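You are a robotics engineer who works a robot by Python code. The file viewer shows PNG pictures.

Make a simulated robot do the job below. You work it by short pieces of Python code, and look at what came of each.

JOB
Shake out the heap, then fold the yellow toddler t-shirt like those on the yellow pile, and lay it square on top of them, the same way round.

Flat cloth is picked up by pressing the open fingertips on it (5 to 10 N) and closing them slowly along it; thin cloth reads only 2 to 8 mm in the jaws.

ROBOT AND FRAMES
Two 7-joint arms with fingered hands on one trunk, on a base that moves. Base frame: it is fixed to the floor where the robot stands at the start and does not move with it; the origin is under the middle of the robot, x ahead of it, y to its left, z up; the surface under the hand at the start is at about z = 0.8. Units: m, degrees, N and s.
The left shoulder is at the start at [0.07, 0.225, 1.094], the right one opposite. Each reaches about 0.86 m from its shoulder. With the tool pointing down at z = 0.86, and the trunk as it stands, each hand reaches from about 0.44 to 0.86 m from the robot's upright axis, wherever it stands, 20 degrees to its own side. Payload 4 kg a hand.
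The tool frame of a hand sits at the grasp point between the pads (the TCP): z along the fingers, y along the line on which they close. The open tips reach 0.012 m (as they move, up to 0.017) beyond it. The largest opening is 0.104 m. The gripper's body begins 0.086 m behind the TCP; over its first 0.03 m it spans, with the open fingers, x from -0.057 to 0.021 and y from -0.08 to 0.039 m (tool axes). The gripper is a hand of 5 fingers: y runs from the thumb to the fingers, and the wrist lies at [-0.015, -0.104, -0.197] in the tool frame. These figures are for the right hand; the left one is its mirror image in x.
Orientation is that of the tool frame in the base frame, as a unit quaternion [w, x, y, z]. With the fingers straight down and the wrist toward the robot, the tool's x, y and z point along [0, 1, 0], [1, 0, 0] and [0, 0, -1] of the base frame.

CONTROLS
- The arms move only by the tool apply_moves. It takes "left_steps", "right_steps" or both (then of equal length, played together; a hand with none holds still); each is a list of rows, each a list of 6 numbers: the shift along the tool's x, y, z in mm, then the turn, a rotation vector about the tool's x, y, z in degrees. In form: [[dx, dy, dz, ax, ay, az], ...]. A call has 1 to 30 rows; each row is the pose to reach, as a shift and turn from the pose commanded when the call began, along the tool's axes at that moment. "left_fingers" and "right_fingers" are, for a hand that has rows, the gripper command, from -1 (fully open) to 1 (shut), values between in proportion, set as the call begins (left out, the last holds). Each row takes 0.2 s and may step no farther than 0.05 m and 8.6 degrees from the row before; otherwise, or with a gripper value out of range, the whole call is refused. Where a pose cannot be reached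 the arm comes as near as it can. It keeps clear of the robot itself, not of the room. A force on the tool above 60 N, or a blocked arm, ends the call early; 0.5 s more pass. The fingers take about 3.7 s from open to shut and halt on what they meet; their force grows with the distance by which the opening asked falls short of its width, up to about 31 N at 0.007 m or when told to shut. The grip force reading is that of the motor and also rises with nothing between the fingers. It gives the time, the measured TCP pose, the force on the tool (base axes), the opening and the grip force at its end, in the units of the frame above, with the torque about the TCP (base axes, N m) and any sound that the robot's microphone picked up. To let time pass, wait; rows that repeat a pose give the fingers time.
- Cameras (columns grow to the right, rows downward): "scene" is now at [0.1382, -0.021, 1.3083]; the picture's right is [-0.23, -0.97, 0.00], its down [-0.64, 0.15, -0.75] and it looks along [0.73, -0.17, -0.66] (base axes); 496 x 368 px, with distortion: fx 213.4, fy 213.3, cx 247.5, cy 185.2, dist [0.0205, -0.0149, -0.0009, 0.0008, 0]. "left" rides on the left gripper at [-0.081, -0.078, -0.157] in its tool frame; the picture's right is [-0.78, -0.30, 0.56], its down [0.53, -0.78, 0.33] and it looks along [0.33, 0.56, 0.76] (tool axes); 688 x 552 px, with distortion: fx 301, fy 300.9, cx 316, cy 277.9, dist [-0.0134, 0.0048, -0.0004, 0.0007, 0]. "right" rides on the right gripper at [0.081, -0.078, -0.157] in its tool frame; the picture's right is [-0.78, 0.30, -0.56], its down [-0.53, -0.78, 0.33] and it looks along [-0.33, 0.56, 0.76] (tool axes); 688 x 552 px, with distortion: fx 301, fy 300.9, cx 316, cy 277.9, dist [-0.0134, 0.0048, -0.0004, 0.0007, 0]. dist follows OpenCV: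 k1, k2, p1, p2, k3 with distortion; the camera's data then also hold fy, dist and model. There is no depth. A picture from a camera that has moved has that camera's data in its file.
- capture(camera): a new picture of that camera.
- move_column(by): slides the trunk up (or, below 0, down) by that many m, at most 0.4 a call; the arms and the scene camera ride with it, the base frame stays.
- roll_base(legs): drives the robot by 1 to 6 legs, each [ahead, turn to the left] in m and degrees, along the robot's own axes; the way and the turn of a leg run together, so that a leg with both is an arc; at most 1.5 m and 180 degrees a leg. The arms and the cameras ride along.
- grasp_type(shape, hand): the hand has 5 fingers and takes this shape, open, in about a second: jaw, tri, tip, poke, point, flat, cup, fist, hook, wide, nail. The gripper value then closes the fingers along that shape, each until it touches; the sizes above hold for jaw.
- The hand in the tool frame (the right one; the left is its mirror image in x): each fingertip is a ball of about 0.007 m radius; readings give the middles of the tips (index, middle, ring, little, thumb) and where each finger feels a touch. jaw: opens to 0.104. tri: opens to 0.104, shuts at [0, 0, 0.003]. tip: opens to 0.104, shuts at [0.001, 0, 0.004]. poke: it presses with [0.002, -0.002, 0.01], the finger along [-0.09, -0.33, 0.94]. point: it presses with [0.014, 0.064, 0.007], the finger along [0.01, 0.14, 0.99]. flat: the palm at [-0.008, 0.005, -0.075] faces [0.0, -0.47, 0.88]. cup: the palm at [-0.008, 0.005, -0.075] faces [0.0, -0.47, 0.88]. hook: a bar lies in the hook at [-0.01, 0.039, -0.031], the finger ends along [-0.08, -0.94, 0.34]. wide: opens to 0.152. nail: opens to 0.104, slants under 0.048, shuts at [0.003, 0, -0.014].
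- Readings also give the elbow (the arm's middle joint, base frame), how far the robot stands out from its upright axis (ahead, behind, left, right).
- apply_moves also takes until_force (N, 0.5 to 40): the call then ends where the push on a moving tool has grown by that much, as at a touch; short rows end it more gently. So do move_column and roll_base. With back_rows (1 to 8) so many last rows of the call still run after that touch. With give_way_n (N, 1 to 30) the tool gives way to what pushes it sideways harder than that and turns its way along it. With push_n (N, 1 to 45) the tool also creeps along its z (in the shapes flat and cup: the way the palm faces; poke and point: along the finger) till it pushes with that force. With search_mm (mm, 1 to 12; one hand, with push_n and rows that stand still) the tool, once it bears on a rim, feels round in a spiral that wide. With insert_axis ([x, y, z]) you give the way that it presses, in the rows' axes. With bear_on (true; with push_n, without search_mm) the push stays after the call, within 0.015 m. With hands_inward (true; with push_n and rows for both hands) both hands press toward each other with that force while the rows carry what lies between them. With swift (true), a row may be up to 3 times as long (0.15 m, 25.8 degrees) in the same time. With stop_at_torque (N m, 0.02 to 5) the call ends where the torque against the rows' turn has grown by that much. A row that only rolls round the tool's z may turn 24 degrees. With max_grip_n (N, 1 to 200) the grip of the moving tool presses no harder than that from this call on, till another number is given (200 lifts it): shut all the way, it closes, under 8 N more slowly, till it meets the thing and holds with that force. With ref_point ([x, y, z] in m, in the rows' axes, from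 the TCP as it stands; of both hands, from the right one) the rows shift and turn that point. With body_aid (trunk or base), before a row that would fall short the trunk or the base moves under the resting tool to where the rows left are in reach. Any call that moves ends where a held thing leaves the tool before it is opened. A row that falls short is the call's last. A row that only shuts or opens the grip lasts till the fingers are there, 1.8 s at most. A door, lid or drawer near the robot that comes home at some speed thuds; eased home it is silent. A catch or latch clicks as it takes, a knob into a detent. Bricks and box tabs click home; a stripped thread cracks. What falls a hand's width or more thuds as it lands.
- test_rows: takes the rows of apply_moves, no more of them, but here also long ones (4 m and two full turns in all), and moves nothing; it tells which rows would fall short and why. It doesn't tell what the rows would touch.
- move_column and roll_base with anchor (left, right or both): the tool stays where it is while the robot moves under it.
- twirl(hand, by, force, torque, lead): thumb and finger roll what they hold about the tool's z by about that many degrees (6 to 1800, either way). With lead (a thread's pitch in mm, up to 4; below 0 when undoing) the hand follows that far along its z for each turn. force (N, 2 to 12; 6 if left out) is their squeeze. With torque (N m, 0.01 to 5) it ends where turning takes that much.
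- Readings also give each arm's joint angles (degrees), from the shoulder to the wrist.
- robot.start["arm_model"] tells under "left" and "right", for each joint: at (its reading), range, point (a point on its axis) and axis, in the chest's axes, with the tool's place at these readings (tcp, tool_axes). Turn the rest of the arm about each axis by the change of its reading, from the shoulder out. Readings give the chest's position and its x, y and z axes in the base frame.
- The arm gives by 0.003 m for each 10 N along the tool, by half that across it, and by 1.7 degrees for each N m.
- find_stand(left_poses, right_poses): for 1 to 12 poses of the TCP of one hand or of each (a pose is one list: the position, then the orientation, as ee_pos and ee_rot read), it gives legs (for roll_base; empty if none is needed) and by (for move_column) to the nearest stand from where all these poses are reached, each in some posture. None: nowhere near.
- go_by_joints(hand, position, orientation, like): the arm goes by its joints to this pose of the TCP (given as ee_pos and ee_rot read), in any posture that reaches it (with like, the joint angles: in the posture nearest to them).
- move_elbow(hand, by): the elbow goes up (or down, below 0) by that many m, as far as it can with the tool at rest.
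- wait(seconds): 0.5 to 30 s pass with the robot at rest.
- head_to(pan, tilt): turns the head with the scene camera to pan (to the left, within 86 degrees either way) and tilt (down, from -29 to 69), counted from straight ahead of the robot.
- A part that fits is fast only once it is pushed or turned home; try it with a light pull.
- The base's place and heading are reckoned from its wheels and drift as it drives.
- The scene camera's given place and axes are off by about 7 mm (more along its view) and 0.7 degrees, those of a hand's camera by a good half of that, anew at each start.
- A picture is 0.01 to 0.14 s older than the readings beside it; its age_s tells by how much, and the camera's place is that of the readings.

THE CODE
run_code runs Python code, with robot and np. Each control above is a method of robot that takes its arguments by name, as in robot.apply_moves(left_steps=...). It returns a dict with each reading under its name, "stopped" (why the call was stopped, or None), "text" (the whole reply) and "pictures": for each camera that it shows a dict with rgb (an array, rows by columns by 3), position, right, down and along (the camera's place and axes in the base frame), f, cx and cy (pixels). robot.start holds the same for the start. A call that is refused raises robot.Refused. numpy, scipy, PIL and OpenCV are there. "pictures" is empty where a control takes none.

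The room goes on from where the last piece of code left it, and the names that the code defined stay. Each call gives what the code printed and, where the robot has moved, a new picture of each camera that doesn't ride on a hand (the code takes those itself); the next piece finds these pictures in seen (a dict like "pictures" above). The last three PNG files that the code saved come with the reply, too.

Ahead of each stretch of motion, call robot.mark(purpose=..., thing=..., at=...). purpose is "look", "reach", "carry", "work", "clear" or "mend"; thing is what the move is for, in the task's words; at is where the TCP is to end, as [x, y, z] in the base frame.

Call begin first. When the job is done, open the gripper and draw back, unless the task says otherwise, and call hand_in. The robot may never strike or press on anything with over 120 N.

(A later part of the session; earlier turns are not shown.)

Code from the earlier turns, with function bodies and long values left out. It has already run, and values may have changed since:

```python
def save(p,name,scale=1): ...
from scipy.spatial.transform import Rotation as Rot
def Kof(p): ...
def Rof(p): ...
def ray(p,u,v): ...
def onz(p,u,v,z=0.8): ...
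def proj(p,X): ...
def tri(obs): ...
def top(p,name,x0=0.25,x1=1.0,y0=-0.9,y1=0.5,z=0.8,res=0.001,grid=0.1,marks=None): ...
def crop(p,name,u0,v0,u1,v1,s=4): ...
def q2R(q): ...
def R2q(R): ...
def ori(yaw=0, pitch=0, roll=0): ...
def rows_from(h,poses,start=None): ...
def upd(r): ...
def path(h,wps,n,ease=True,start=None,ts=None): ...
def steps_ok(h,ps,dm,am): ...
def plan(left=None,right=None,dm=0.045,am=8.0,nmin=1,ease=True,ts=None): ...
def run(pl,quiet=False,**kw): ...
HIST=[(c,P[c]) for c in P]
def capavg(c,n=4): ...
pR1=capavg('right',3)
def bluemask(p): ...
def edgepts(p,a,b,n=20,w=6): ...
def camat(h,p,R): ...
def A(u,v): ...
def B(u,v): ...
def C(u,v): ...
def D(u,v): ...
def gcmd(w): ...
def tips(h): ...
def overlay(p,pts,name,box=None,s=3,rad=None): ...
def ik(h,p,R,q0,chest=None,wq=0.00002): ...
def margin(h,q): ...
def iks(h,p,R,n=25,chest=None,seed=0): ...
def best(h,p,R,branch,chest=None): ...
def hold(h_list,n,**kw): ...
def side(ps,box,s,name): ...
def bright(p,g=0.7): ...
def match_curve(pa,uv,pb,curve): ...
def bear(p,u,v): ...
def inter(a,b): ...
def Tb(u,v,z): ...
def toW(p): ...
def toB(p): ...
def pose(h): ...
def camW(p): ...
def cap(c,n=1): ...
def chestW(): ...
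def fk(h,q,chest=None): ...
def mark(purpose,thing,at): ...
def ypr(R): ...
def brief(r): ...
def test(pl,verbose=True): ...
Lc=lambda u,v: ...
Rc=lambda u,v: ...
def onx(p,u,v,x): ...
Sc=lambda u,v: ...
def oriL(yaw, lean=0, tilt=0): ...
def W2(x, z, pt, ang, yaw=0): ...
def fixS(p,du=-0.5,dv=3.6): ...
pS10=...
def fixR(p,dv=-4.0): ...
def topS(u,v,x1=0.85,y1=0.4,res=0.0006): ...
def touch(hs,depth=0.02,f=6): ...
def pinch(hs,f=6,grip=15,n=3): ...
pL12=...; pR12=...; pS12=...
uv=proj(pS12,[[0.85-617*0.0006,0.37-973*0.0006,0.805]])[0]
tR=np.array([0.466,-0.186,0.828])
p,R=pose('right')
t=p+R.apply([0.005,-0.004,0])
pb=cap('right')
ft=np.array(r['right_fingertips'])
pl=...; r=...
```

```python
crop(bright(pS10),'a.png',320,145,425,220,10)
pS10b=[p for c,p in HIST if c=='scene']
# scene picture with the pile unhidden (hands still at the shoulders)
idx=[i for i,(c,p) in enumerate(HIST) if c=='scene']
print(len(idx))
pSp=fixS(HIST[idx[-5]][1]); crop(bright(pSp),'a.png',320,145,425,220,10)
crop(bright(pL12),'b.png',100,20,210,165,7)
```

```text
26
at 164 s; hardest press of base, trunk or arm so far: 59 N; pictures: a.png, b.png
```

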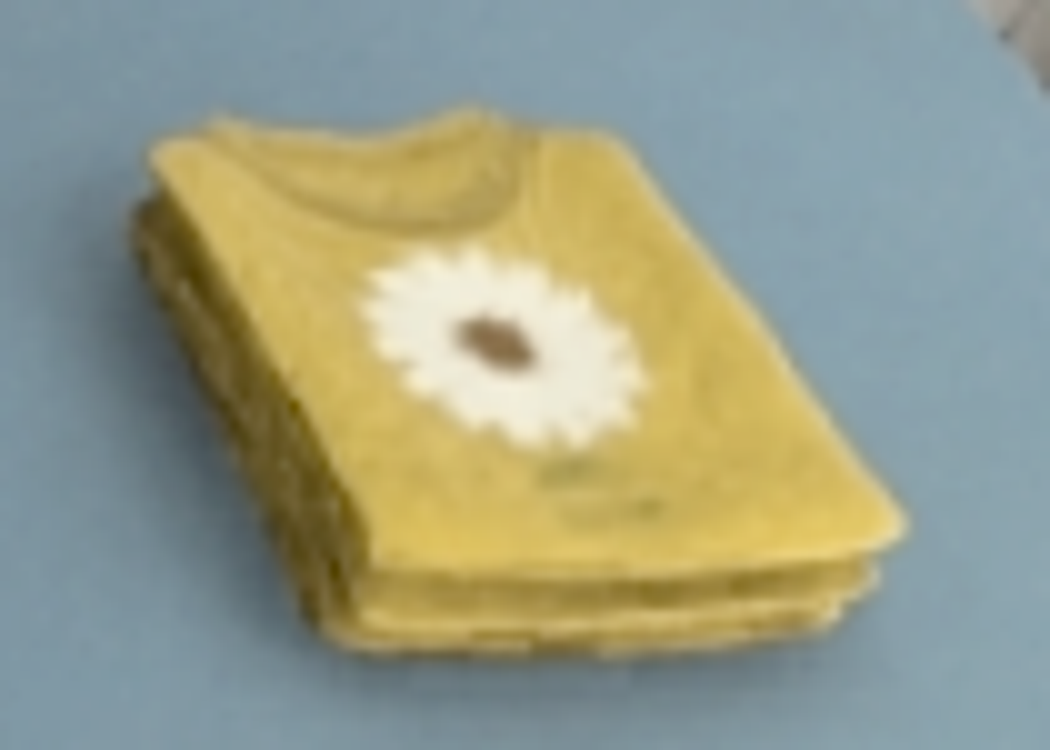

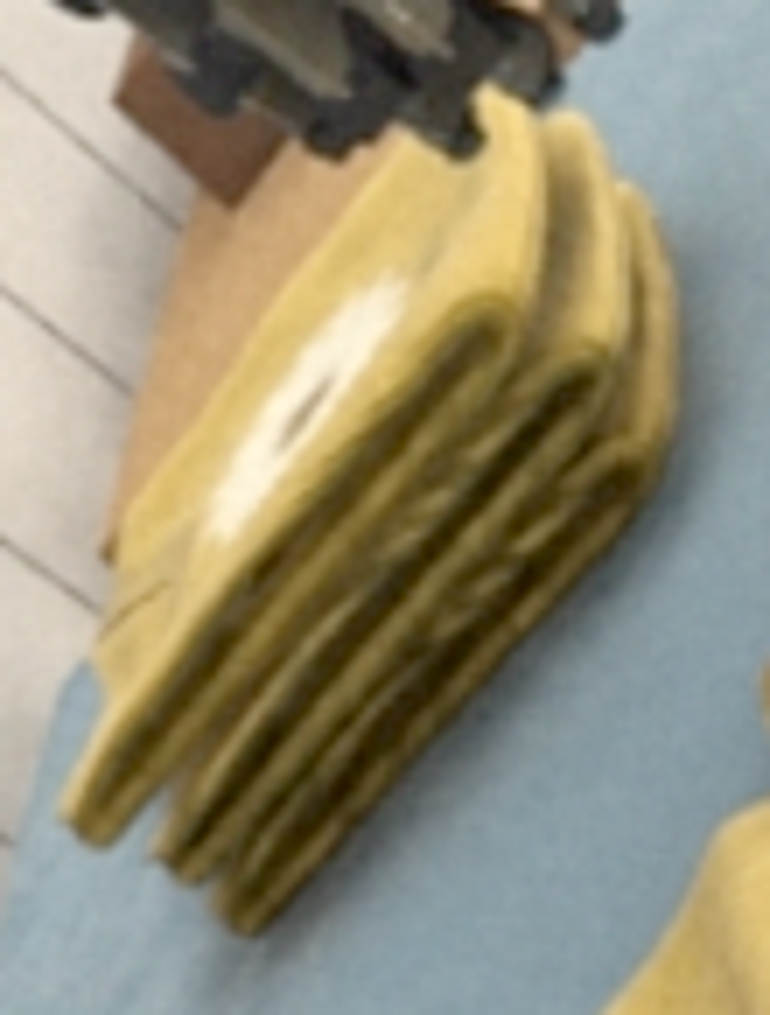

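```python
Sc=lambda u,v:(320+u/10-0.5,145+v/10-0.5); Lc=lambda u,v:(100+u/7-0.5,20+v/7-0.5)
for nm,a,b in [('flower',(497,343),(306,412)),('farL',(152,155),(62,812)),('nearL',(372,560),(510,295)),('nearR',(905,525),(492,88)),('bottom farL',(132,240),(250,935))]:
    X,e=tri([(pSp,*Sc(*a)),(pL12,*Lc(*b))]); print(nm,X.round(3),np.round(e,4))
pR1w=fixR(camW(pR1))
for z in(0.845,0.855):
    pts=np.array([onz(pR1w,110+u/5-0.5,110+v/5-0.5,z) for u,v in [(108,112),(862,243),(1045,885),(298,1005),(287,68),(697,148),(615,570)]])
    print(z,pts[:,:2].round(3).tolist(),'w far',np.linalg.norm(pts[0]-pts[1]).round(3),'w near',np.linalg.norm(pts[2]-pts[3]).round(3),'len',np.linalg.norm((pts[4]+pts[5]-pts[2]-pts[3])/2).round(3),'collar',np.linalg.norm(pts[4]-pts[5]).round(3))
    pts=np.array([onz(pSp,*Sc(u,v),z) for u,v in [(152,155),(622,140),(905,525),(372,565),(215,122),(475,108),(497,343)]])
    print(z,pts[:,:2].round(3).tolist(),'w far',np.linalg.norm(pts[0]-pts[1]).round(3),'w near',np.linalg.norm(pts[2]-pts[3]).round(3),'len',np.linalg.norm((pts[4]+pts[5]-pts[2]-pts[3])/2).round(3),'collar',np.linalg.norm(pts[4]-pts[5]).round(3))
```

```text
flower [ 0.635 -0.416  0.857] [0.0021 0.0021]
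farL [ 0.729 -0.327  0.86 ] [0.0012 0.0012]
nearL [ 0.545 -0.345  0.854] [0.0017 0.0017]
nearR [ 0.562 -0.517  0.851] [0.0004 0.0004]
bottom farL [ 0.739 -0.338  0.807] [0.0028 0.0028]
0.845 [[0.746, -0.338], [0.758, -0.522], [0.565, -0.534], [0.55, -0.357], [0.769, -0.374], [0.777, -0.476], [0.646, -0.433]] w far 0.185 w near 0.177 len 0.216 collar 0.102
0.845 [[0.749, -0.336], [0.756, -0.514], [0.568, -0.523], [0.552, -0.35], [0.768, -0.365], [0.775, -0.466], [0.649, -0.426]] w far 0.177 w near 0.174 len 0.212 collar 0.101
0.855 [[0.737, -0.336], [0.748, -0.515], [0.562, -0.526], [0.548, -0.355], [0.76, -0.372], [0.767, -0.47], [0.641, -0.428]] w far 0.179 w near 0.171 len 0.209 collar 0.098
0.855 [[0.737, -0.33], [0.744, -0.504], [0.56, -0.513], [0.544, -0.344], [0.755, -0.358], [0.763, -0.457], [0.639, -0.418]] w far 0.174 w near 0.17 len 0.208 collar 0.099
at 164 s; hardest press of base, trunk or arm so far: 59 N; pictures: none, as the robot has not moved
```

```python
SO=np.array([0.316,-0.017,0]); SA=8.7
def SH(s,t,z):
    a=np.radians(SA); return SO+np.array([s*np.cos(a)-t*np.sin(a),s*np.sin(a)+t*np.cos(a),z])
def toSH(p):
    a=np.radians(SA); d=np.array(p)-SO; return np.array([d[0]*np.cos(a)+d[1]*np.sin(a),-d[0]*np.sin(a)+d[1]*np.cos(a),d[2]])
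def oS(yaw,lean=0,tilt=0): return Rot.from_euler('z',SA,degrees=True)*oriL(yaw,lean,tilt)
s0,t0,z0=toSH(pose('left')[0]); print(s0,t0)
t1=-0.027; c=(t0+t1)/2; a=(t0-t1)/2
wp=[(SH(s0,c+a*np.cos(th),z0+0.004*th/np.pi+0.078*np.sin(th)),oS(-90,0,28*(th/np.pi))) for th in np.radians(np.linspace(20,180,9))]
pl=plan(left=wp,dm=0.022)
if test(pl):
    mark('work','left sleeve of the yellow t-shirt',wp[-1][0])
    r=run(pl)
    pS14=fixS(cap('scene',3)); top(bright(pS14),'a.png',0.26,0.85,-0.33,0.37,z=0.805,res=0.0006,grid=0.05,marks=[SH(s,t,0) for s in(0,0.1,0.2,0.3,0.42) for t in(-0.087,0,0.087)])
    side([bright(cap('left')),bright(cap('right'))],(0,0,688,552),1.1,'c.png')
```

```text
0.105788654049012 0.2106668176313862
18 rows: ['every row is in reach']
t 167.6 stopped None
  left [ 0.4249 -0.0272  0.8286] [-81.  -28.    0.2] F [1.5 1.7 0.4] w 0.0 gap 0.0086 g 15.0 elb [0.4  0.26 1.16] j [  91   11 -110   97   87  -61    5]
  right [ 0.4463 -0.2053  0.822 ] [100.   -0.1  -0.1] F [ 0.2 -0.5 -0.4] w 0.0 gap 0.0127 g 14.7 elb [ 0.27 -0.5   1.15] j [  87   56 -112  101  123  -50  -76]
at 169 s; hardest press of base, trunk or arm so far: 59 N; pictures: scene, a.png, c.png
```

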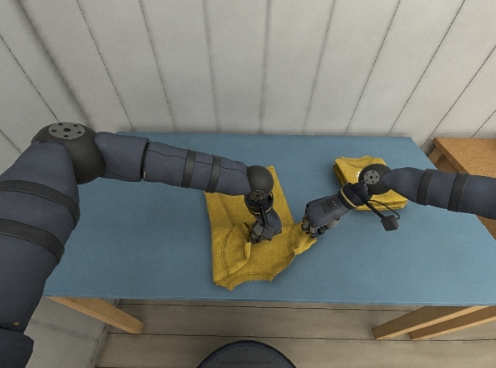

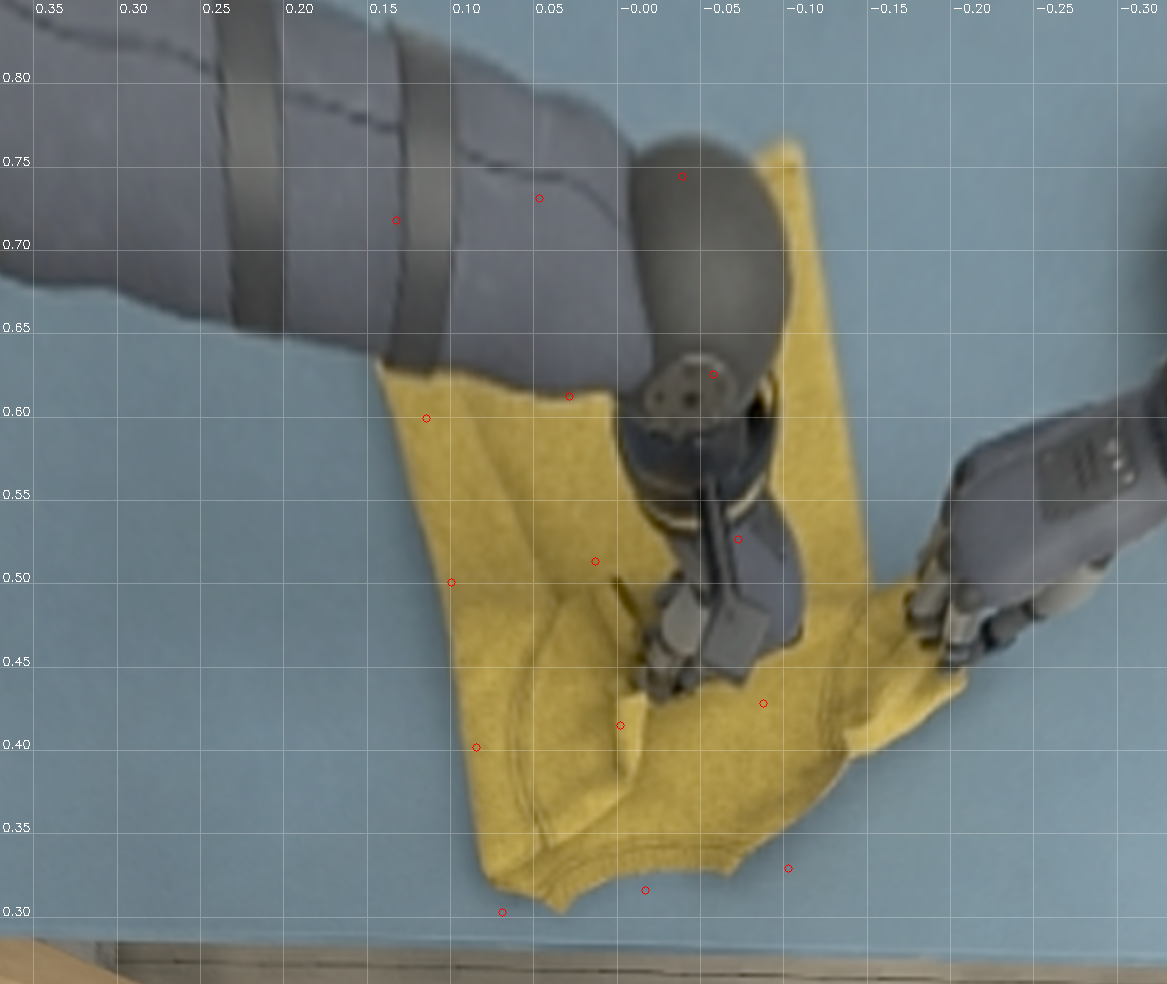

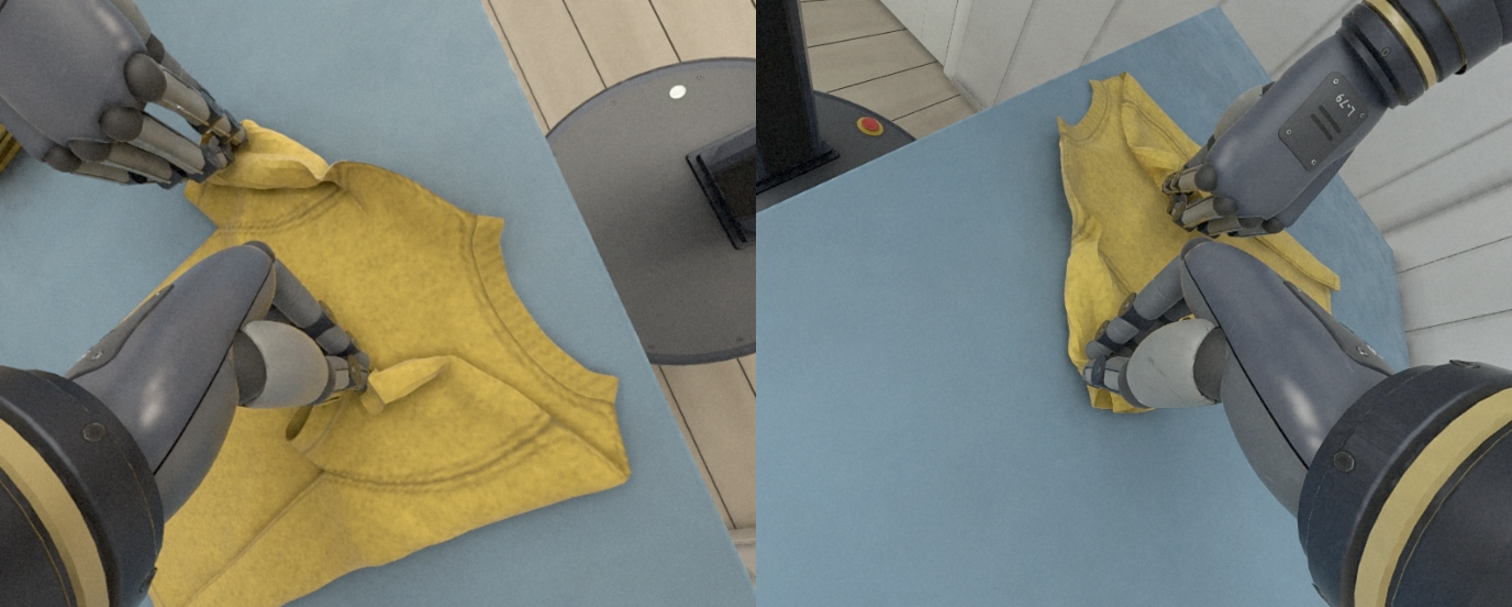

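```python
t=SH(0.107,-0.040,0.825)
mark('work','left sleeve of the yellow t-shirt',t)
r=run(plan(left=[(t,oS(-90,0,28))],dm=0.008),quiet=True)
r=hold(['left'],2,left_fingers=gcmd(0.025)); pa=cap('left')
t=SH(0.11,-0.055,0.862)
mark('clear','left sleeve of the yellow t-shirt',t)
r=run(plan(left=[(SH(0.108,-0.054,0.835),oS(-90,0,22)),(t,oS(-90,0,10))],dm=0.015,am=6))
pb=cap('left')
side([bright(pa),bright(pb)],(180,170,600,552),1.8,'a.png')
```

```text
t 172.6 stopped None
  left [ 0.4328 -0.0549  0.8616] [-81.6 -10.    0.1] F [0.7 1.1 0.6] w 0.0252 gap 0.0403 g 0.0 elb [0.39 0.31 1.16] j [  90   20 -106  103   84  -48    4]
  right [ 0.4458 -0.2053  0.8221] [100.   -0.1  -0.1] F [ 0.3 -1.1 -0.1] w 0.0 gap 0.0108 g 14.9 elb [ 0.27 -0.5   1.15] j [  87   56 -112  101  123  -50  -76]
at 173 s; hardest press of base, trunk or arm so far: 59 N; pictures: scene, a.png
```

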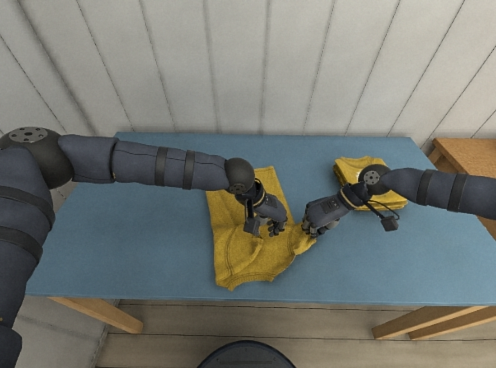

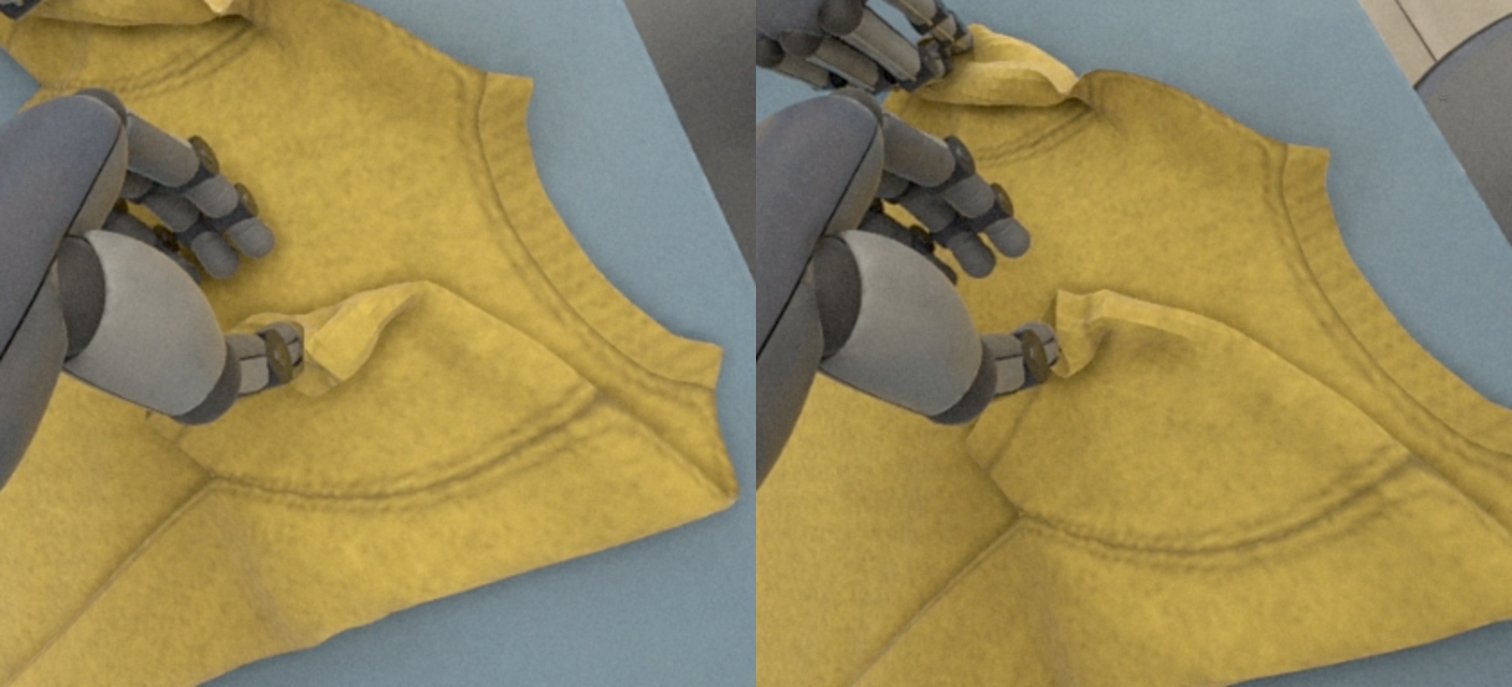

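```python
s0,t0,z0=toSH(pose('right')[0]); print(s0,t0)
t1=0.033; c=(t0+t1)/2; a=(t0-t1)/2
ths=np.radians(np.linspace(20,180,9))
wp=[(SH(s0+0.008*th/np.pi,c+a*np.cos(th),z0+0.009*th/np.pi+0.078*np.sin(th)),oS(90,0,-28*(th/np.pi))) for th in ths]
pl=plan(right=wp,dm=0.022); n=len(pl['right'])
tL=SH(0.385,0.17,0.89)
lp=path('left',[(SH(0.17,0.03,0.905),oS(-90,5,0)),(tL,oS(-90,15,0))],12); pl['left']=lp+[lp[-1]]*(n-12)
print(steps_ok('left',pl['left'],0.05,8.5))
if test(pl):
    mark('work','right sleeve of the yellow t-shirt',wp[-1][0])
    r=run(pl)
    pS15=fixS(cap('scene',3)); FM=[SH(s,t,0) for s in(0,0.1,0.2,0.3,0.42) for t in(-0.087,0,0.087)]
    top(bright(pS15),'a.png',0.26,0.85,-0.33,0.37,z=0.808,res=0.0006,grid=0.05,marks=FM)
    pL15=cap('left'); pR15=fixR(cap('right'))
    side([bright(pL15),bright(pR15)],(0,0,688,552),1.1,'c.png'); top(bright(pR15),'b.png',0.26,0.65,-0.2,0.2,z=0.808,res=0.0005,grid=0.05,marks=FM)
```

```text
0.09980825235376277 -0.20572637971405972
True
18 rows: ['every row is in reach']
t 179.8 stopped None
  left [0.6703 0.2096 0.8906] [-81.5  -0.1  15.1] F [ 0.3 -0.4  0.4] w 0.0252 gap 0.0403 g 0.0 elb [0.33 0.42 1.12] j [ 81  41 -89  66 115 -53 -73]
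  right [0.4182 0.0322 0.8309] [ 98.4 -27.9  -0.1] F [ 0.5 -2.8 -1.3] w 0.0 gap 0.0108 g 15.3 elb [ 0.4  -0.24  1.19] j [  97    5 -117   95   97  -54  -12]
at 180 s; hardest press of base, trunk or arm so far: 59 N; pictures: scene, a.png, c.png, b.png
```

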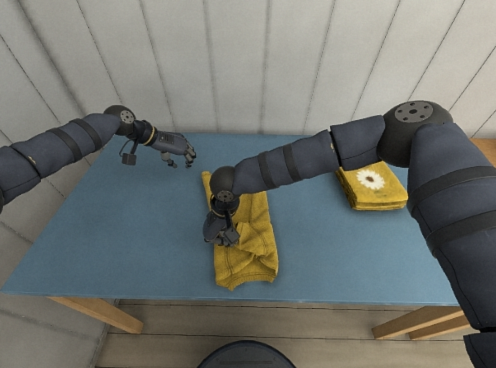

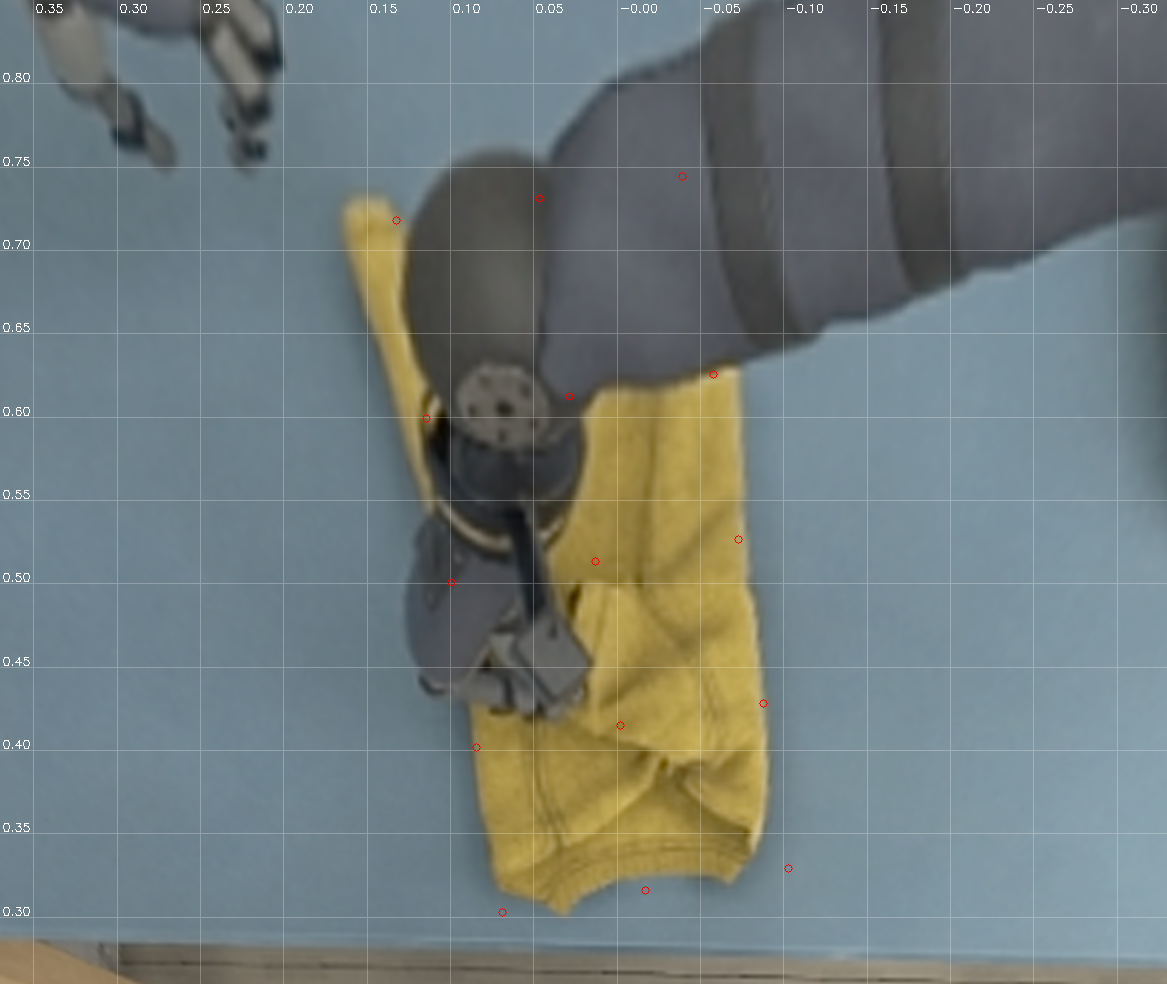

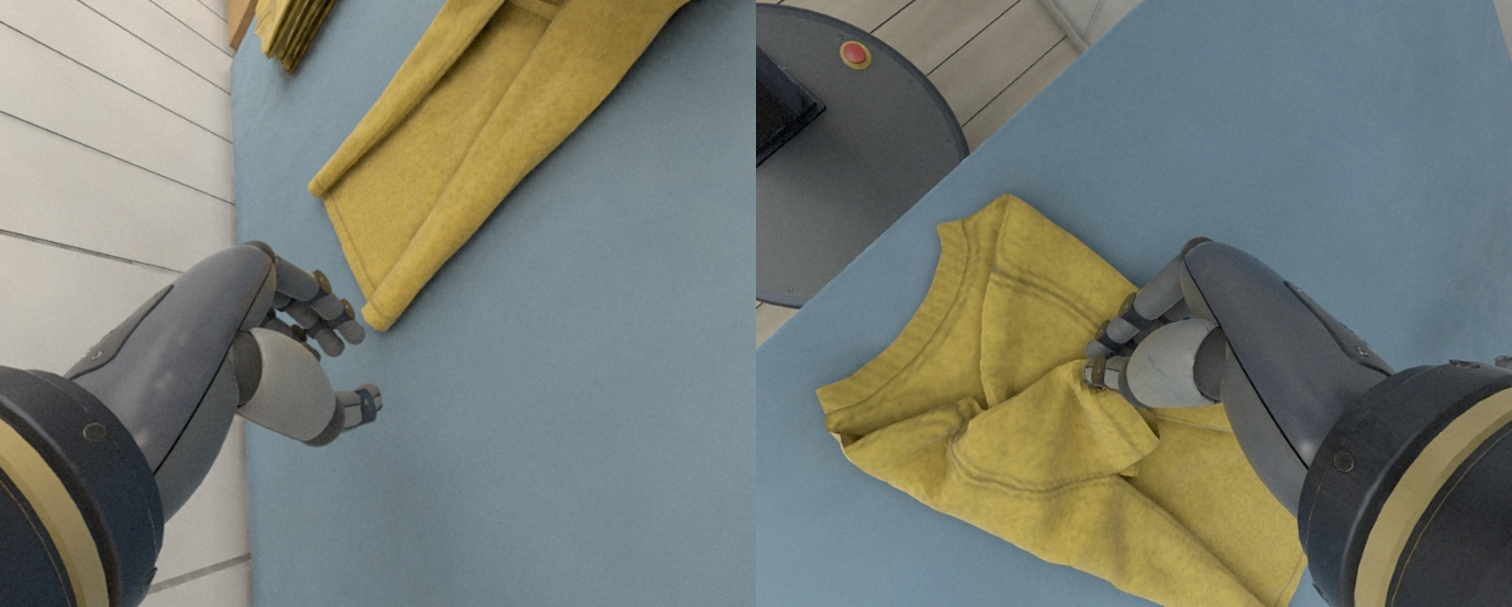

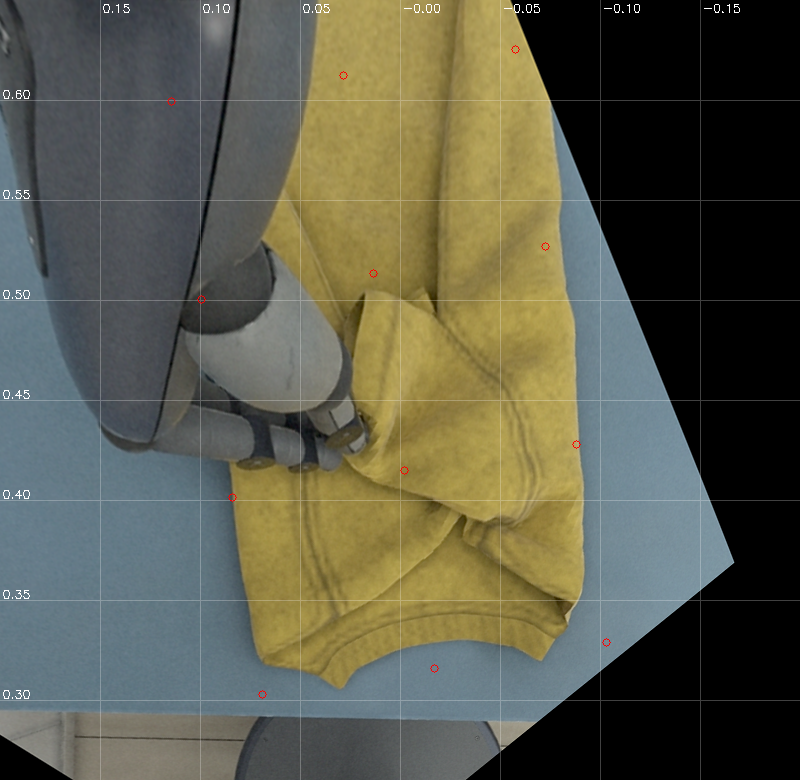

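```python
mark('clear','right sleeve of the yellow t-shirt',SH(0.10,0.045,0.865))
r=run(plan(right=[(SH(0.100,0.031,0.828),oS(90,0,-28))],dm=0.008),quiet=True)
r=hold(['right'],2,right_fingers=gcmd(0.025))
r=run(plan(right=[(SH(0.098,0.046,0.838),oS(90,0,-22)),(SH(0.10,0.047,0.868),oS(90,0,-10))],dm=0.015,am=6))
pb=fixR(cap('right')); save(bright(pb),'b.png',1.6)
```

```text
t 183.3 stopped stopped in row 3 (right hand): the held thing left the tool; the commanded pose is now the measured one
  left [0.6703 0.209  0.8908] [-81.5  -0.1  15.1] F [ 0.3  0.2 -0.3] w 0.0252 gap 0.0403 g 0.0 elb [0.33 0.42 1.12] j [ 81  41 -89  66 115 -53 -73]
  right [0.4066 0.0433 0.8513] [ 98.6 -16.2  -0.2] F [ 0.2 -1.8 -1.7] w 0.0238 gap 0.0393 g 0.1 elb [ 0.4  -0.28  1.19] j [  96   12 -113  101   97  -47  -14]
  * stopped in row 3 (right hand): the held thing left the tool; the commanded pose is now the measured one
at 183 s; hardest press of base, trunk or arm so far: 59 N; pictures: scene, b.png
```

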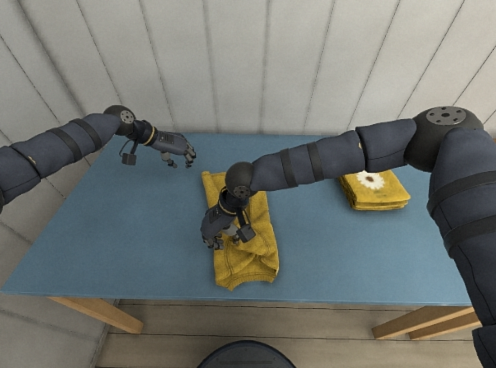

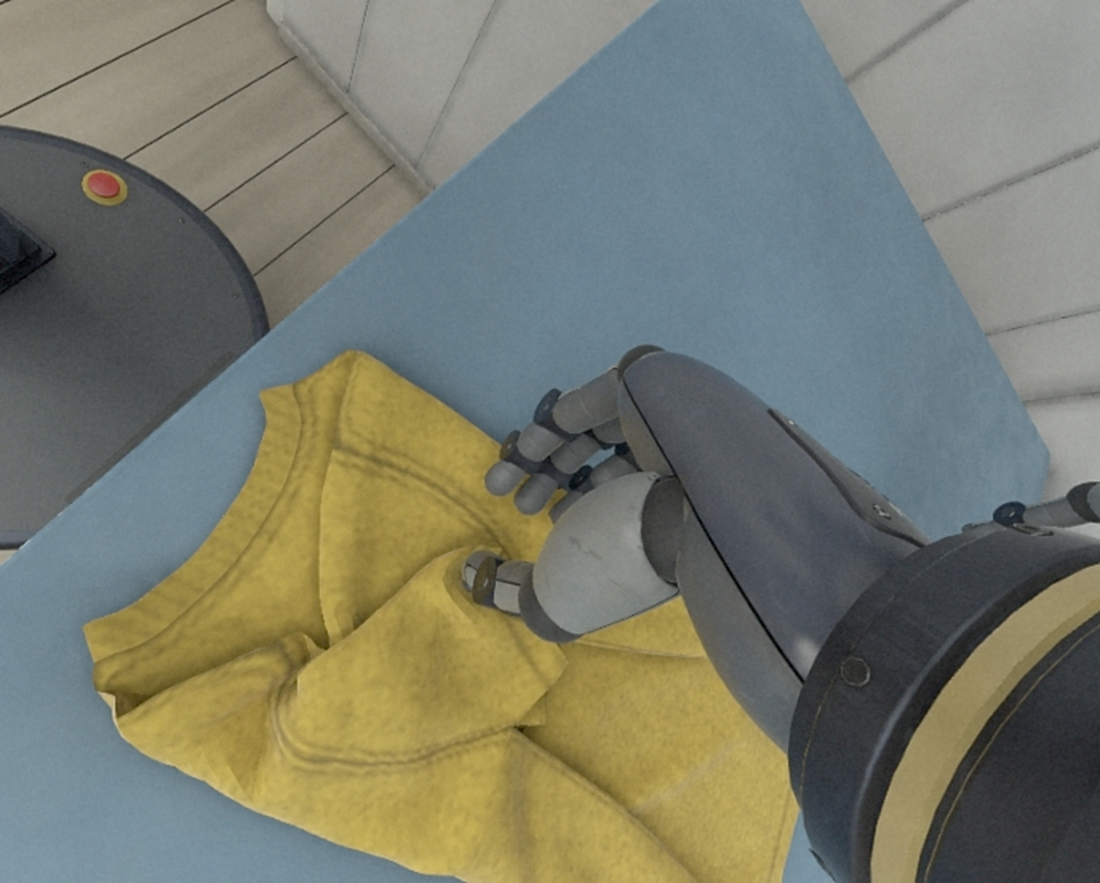

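```python
tR=SH(0.385,-0.17,0.89)
pl=plan(right=[(SH(0.115,0.04,0.885),oS(90,0,-8)),(SH(0.22,-0.07,0.91),oS(90,8,0)),(tR,oS(90,20,0))])
if test(pl):
    mark('reach','hem of the yellow t-shirt',tR)
    r=run(pl)
    pS16=fixS(cap('scene',4))
    top(bright(pS16),'a.png',0.26,0.85,-0.23,0.27,z=0.808,res=0.0006,grid=0.05,marks=FM)
    pL16=cap('left',2); pR16=fixR(cap('right',2))
    crop(bright(pL16),'b.png',230,0,630,330,3); crop(bright(pR16),'c.png',20,0,420,330,3)
```

```text
13 rows: ['every row is in reach']
t 186.6 stopped None
  left [0.6701 0.2096 0.8909] [-81.5  -0.1  15.1] F [1.1 1.3 0.6] w 0.0252 gap 0.0403 g 0.1 elb [0.33 0.42 1.13] j [ 81  41 -89  65 115 -53 -73]
  right [ 0.7221 -0.1261  0.8897] [ 98.8   0.2 -19.8] F [ 0.2 -1.7  0.1] w 0.0248 gap 0.0412 g 0.0 elb [ 0.39 -0.31  1.11] j [ 80  17 -84  35 120 -64 -99]
at 187 s; hardest press of base, trunk or arm so far: 59 N; pictures: scene, a.png, b.png, c.png
```

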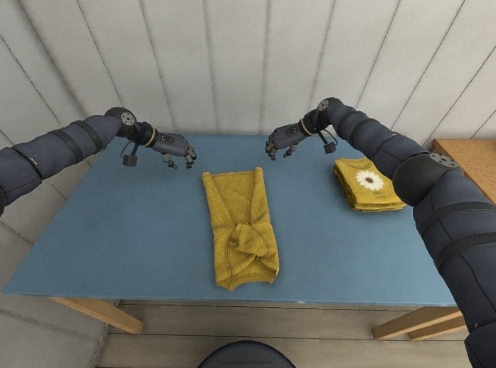

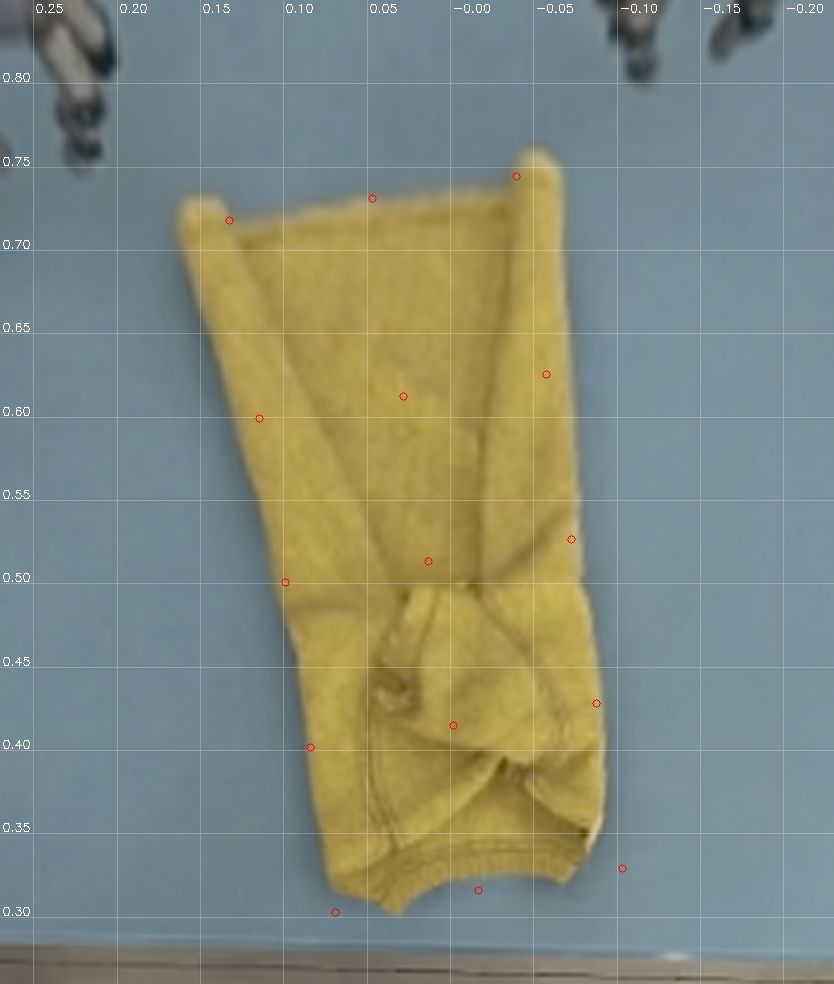

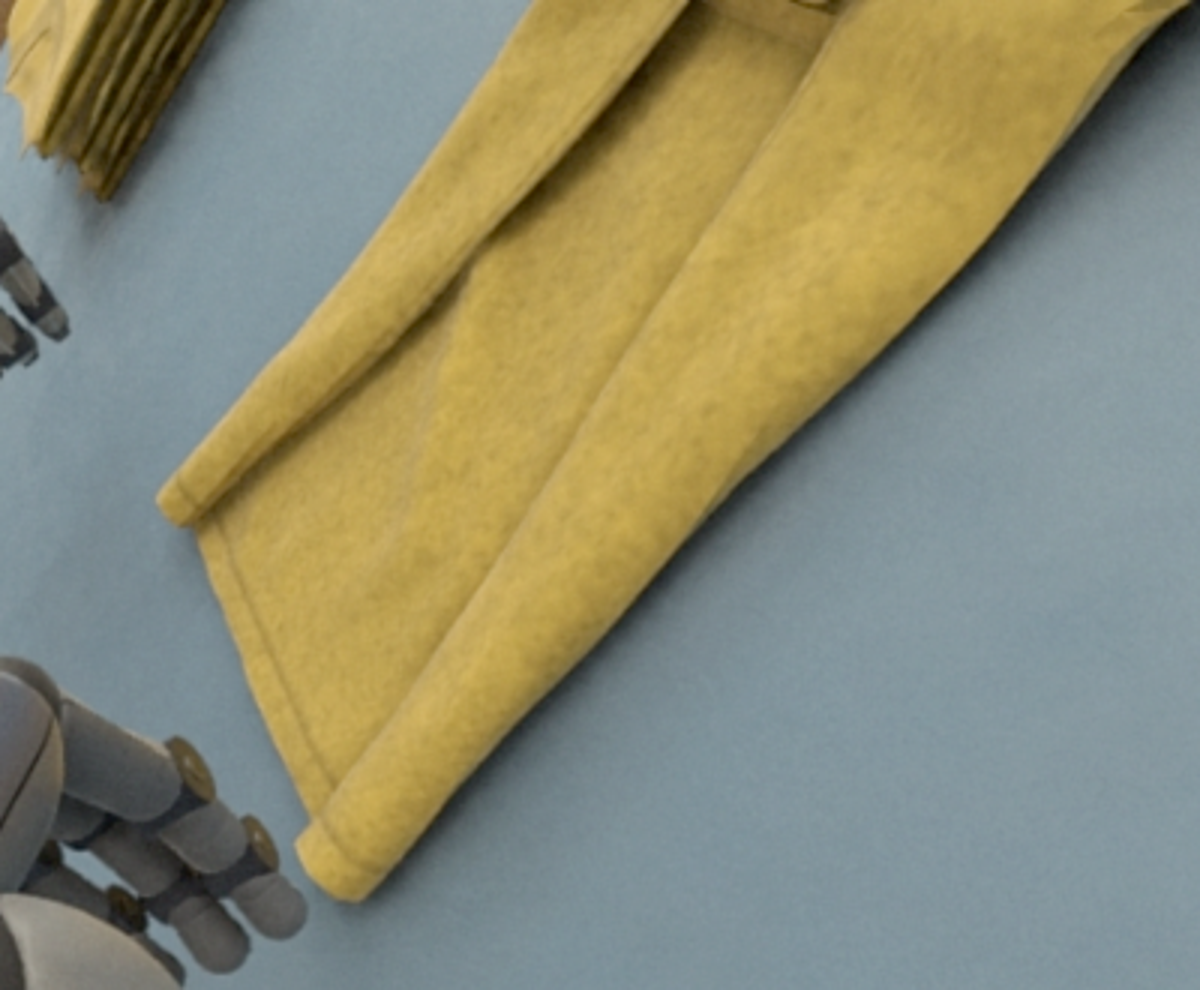

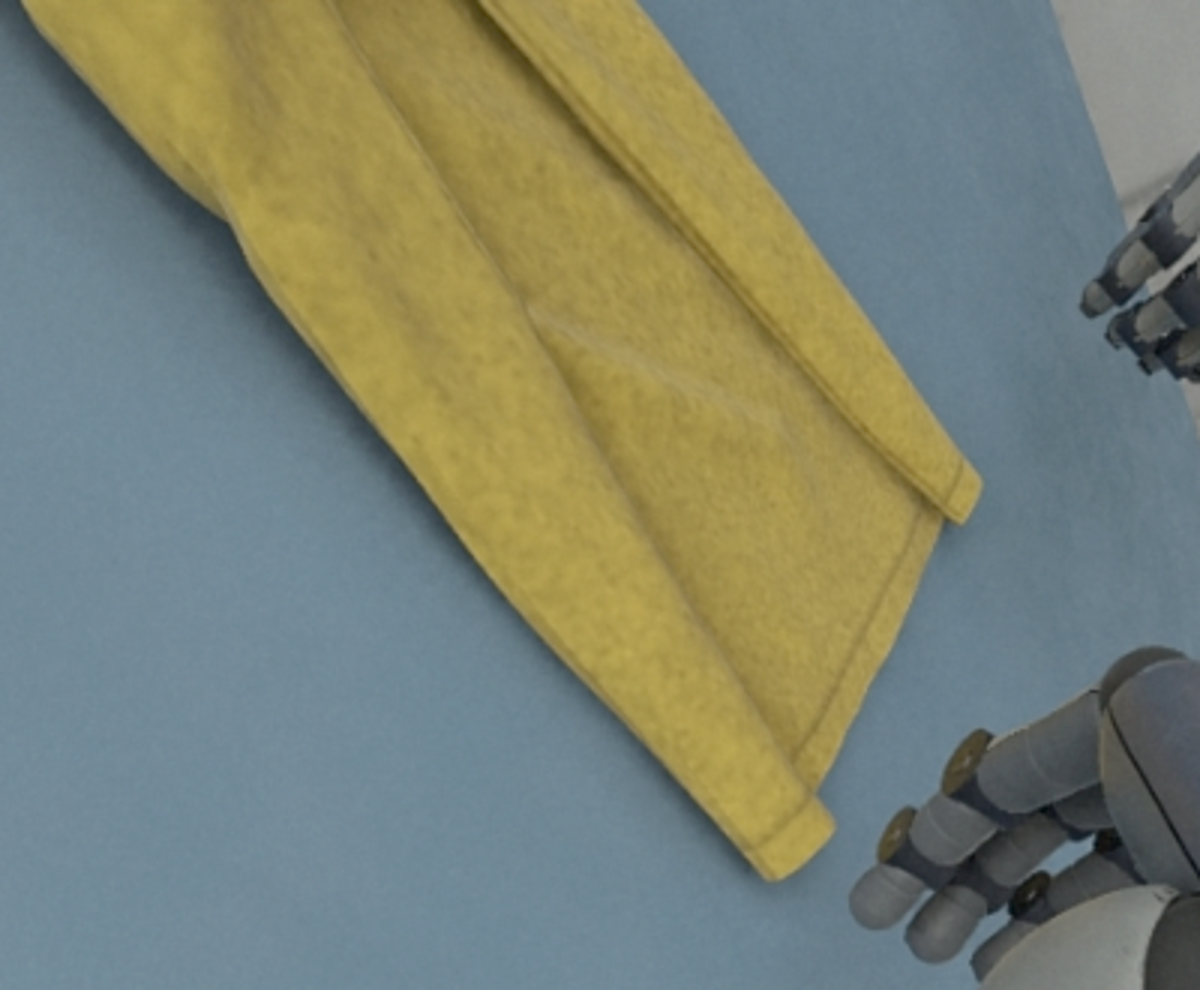

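```python
Lc=lambda u,v:(230+u/3-0.33,v/3-0.33); Rc=lambda u,v:(20+u/3-0.33,v/3-0.33)
for nm,a,b in [('L tip',(297,843),(960,525)),('L tip stitch',(320,820),(948,505)),('L outer',(358,903),(983,483)),('R tip',(190,527),(835,828)),('R tip stitch',(200,508),(815,797)),('R outer',(157,500),(772,882))]:
    X,e=tri([(pL16,*Lc(*a)),(pR16,*Rc(*b))]); print(nm,toSH(X).round(3),np.round(e,4))
print('hem',[toSH(onz(pL16,*Lc(*q),0.803)).round(3) for q in[(200,540),(245,670),(312,815)]],[toSH(onz(pR16,*Rc(*q),0.803)).round(3) for q in[(942,530),(880,670),(820,790)]])
eL=[Rc(960,525),Rc(850,425),Rc(740,300),Rc(600,150),Rc(470,0)]
for q in [(400,730),(500,570),(600,400),(720,215)]: print('L edge',toSH(match_curve(pL16,Lc(*q),pR16,eL)[0]).round(3))
eR=[Lc(190,527),Lc(280,440),Lc(470,260),Lc(600,115),Lc(690,0)]
for q in [(750,700),(650,540),(540,335),(440,180)]: print('R edge',toSH(match_curve(pR16,Rc(*q),pL16,eR)[0]).round(3))
```

```text
L tip [0.418 0.085 0.814] [0.0003 0.0003]
L tip stitch [0.406 0.085 0.814] [0.001 0.001]
L outer [0.413 0.116 0.814] [0.0066 0.0066]
R tip [ 0.413 -0.088  0.813] [0.0059 0.0059]
R tip stitch [ 0.401 -0.086  0.815] [0.0042 0.0042]
R outer [ 0.413 -0.116  0.812] [0.0043 0.0043]
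hem [array([ 0.411, -0.086,  0.803]), array([ 0.416, -0.005,  0.803]), array([0.415, 0.073, 0.803])] [array([0.419, 0.089, 0.803]), array([ 0.419, -0.005,  0.803]), array([ 0.416, -0.07 ,  0.803])]
L edge [0.368 0.075 0.805]
L edge [0.314 0.057 0.805]
L edge [0.265 0.041 0.807]
L edge [0.216 0.027 0.807]
R edge [ 0.37  -0.074  0.812]
R edge [ 0.318 -0.061  0.81 ]
R edge [ 0.263 -0.043  0.811]
R edge [ 0.226 -0.037  0.812]
at 187 s; hardest press of base, trunk or arm so far: 59 N; pictures: none, as the robot has not moved
```

```python
def both(s,t,z,lean=18,tilt=0,ds=0):
    return (SH(s,t,z),oS(-90,lean,-tilt)),(SH(s+ds,-t,z),oS(90,lean,tilt))
def plan2(ws,**k): return plan(left=[w[0] for w in ws],right=[w[1] for w in ws],**k)
ws=[both(0.395,0.112,0.845),both(0.395,0.107,0.8215)]
pl=plan2(ws,dm=0.02)
ws2=[both(0.395,0.078,0.8205),both(0.395,0.052,0.8195)]
ok=test({h:pl[h]+[w[i] for w in ws2] for i,h in enumerate(('left','right'))})
if ok:
    mark('work','hem of the yellow t-shirt',ws2[-1][1][0])
    r=run(pl,left_fingers=gcmd(0.005),right_fingers=gcmd(0.005))
    pa=cap('left'); pa2=cap('right')
    r=run(plan2(ws2[:1],dm=0.007))
    pb=cap('left'); pb2=cap('right')
    side([bright(pa),bright(pb)],(220,130,520,430),2.5,'a.png'); side([bright(pa2),bright(pb2)],(110,130,410,430),2.5,'b.png')
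    pS17=fixS(cap('scene',3)); top(bright(pS17),'c.png',0.26,0.85,-0.23,0.27,z=0.808,res=0.0006,grid=0.05,marks=FM)
```

```text
9 rows: ['right hand would fall short: row 7, 9 (row 7: the arm is stretched; short by 0.011 m and 0.0 degrees; the last pose is in reach with the trunk moved by -0.05 m; with body_aid the robot looks for a place from which the rows are in reach)']
at 187 s; hardest press of base, trunk or arm so far: 59 N; pictures: scene
```

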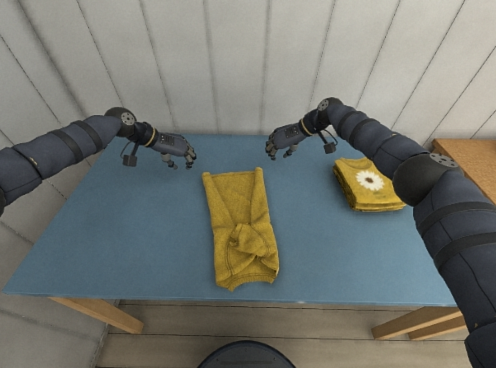

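```python
def both(s,t,z,lean=15,tilt=0,ds=0,yl=-85,yr=68):
    return (SH(s,t,z),oS(yl,lean,-tilt)),(SH(s+ds,-t,z),oS(yr,lean,tilt))
ws=[both(0.397,0.112,0.845),both(0.397,0.107,0.8215)]
pl=plan2(ws,dm=0.02)
ws2=[both(0.397,0.078,0.8205),both(0.397,0.052,0.8195)]
ok=test({h:pl[h]+[w[i] for w in ws2] for i,h in enumerate(('left','right'))})
if ok:
    mark('work','hem of the yellow t-shirt',ws2[-1][1][0])
    r=run(pl,left_fingers=gcmd(0.005),right_fingers=gcmd(0.005))
    pa=cap('left'); pa2=cap('right')
    r=run(plan2(ws2[:1],dm=0.007))
    pb=cap('left'); pb2=cap('right')
    side([bright(pa),bright(pb)],(220,130,520,430),2.5,'a.png'); side([bright(pa2),bright(pb2)],(110,130,410,430),2.5,'b.png')
    pS17=fixS(cap('scene',3)); top(bright(pS17),'c.png',0.26,0.85,-0.23,0.27,z=0.808,res=0.0006,grid=0.05,marks=FM)
```

```text
9 rows: ['every row is in reach']
t 188.6 stopped None
  left [0.6921 0.1491 0.8215] [-76.7   1.3  14.9] F [ 1.1  0.8 -0.6] w 0.0046 gap 0.0205 g 0.1 elb [0.36 0.37 1.09] j [ 75  30 -91  57 113 -44 -70]
  right [ 0.7252 -0.062   0.8211] [ 77.3   5.7 -14. ] F [-1.4 -1.1  0. ] w 0.0059 gap 0.0201 g 0.2 elb [ 0.38 -0.28  1.08] j [ 73  12 -84  36 115 -46 -75]
t 190.2 stopped None
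  left [0.697  0.1193 0.8204] [-76.3   1.3  14.7] F [0.5 0.  0.2] w 0.0046 gap 0.0205 g 0.1 elb [0.37 0.35 1.09] j [ 75  27 -91  55 111 -42 -66]
  right [ 0.7203 -0.0348  0.8202] [ 77.3   5.7 -14. ] F [-0.1 -0.7  0.2] w 0.0053 gap 0.0202 g 0.0 elb [ 0.39 -0.27  1.08] j [ 74  10 -88  37 116 -43 -72]
at 190 s; hardest press of base, trunk or arm so far: 59 N; pictures: scene, a.png, b.png, c.png
```

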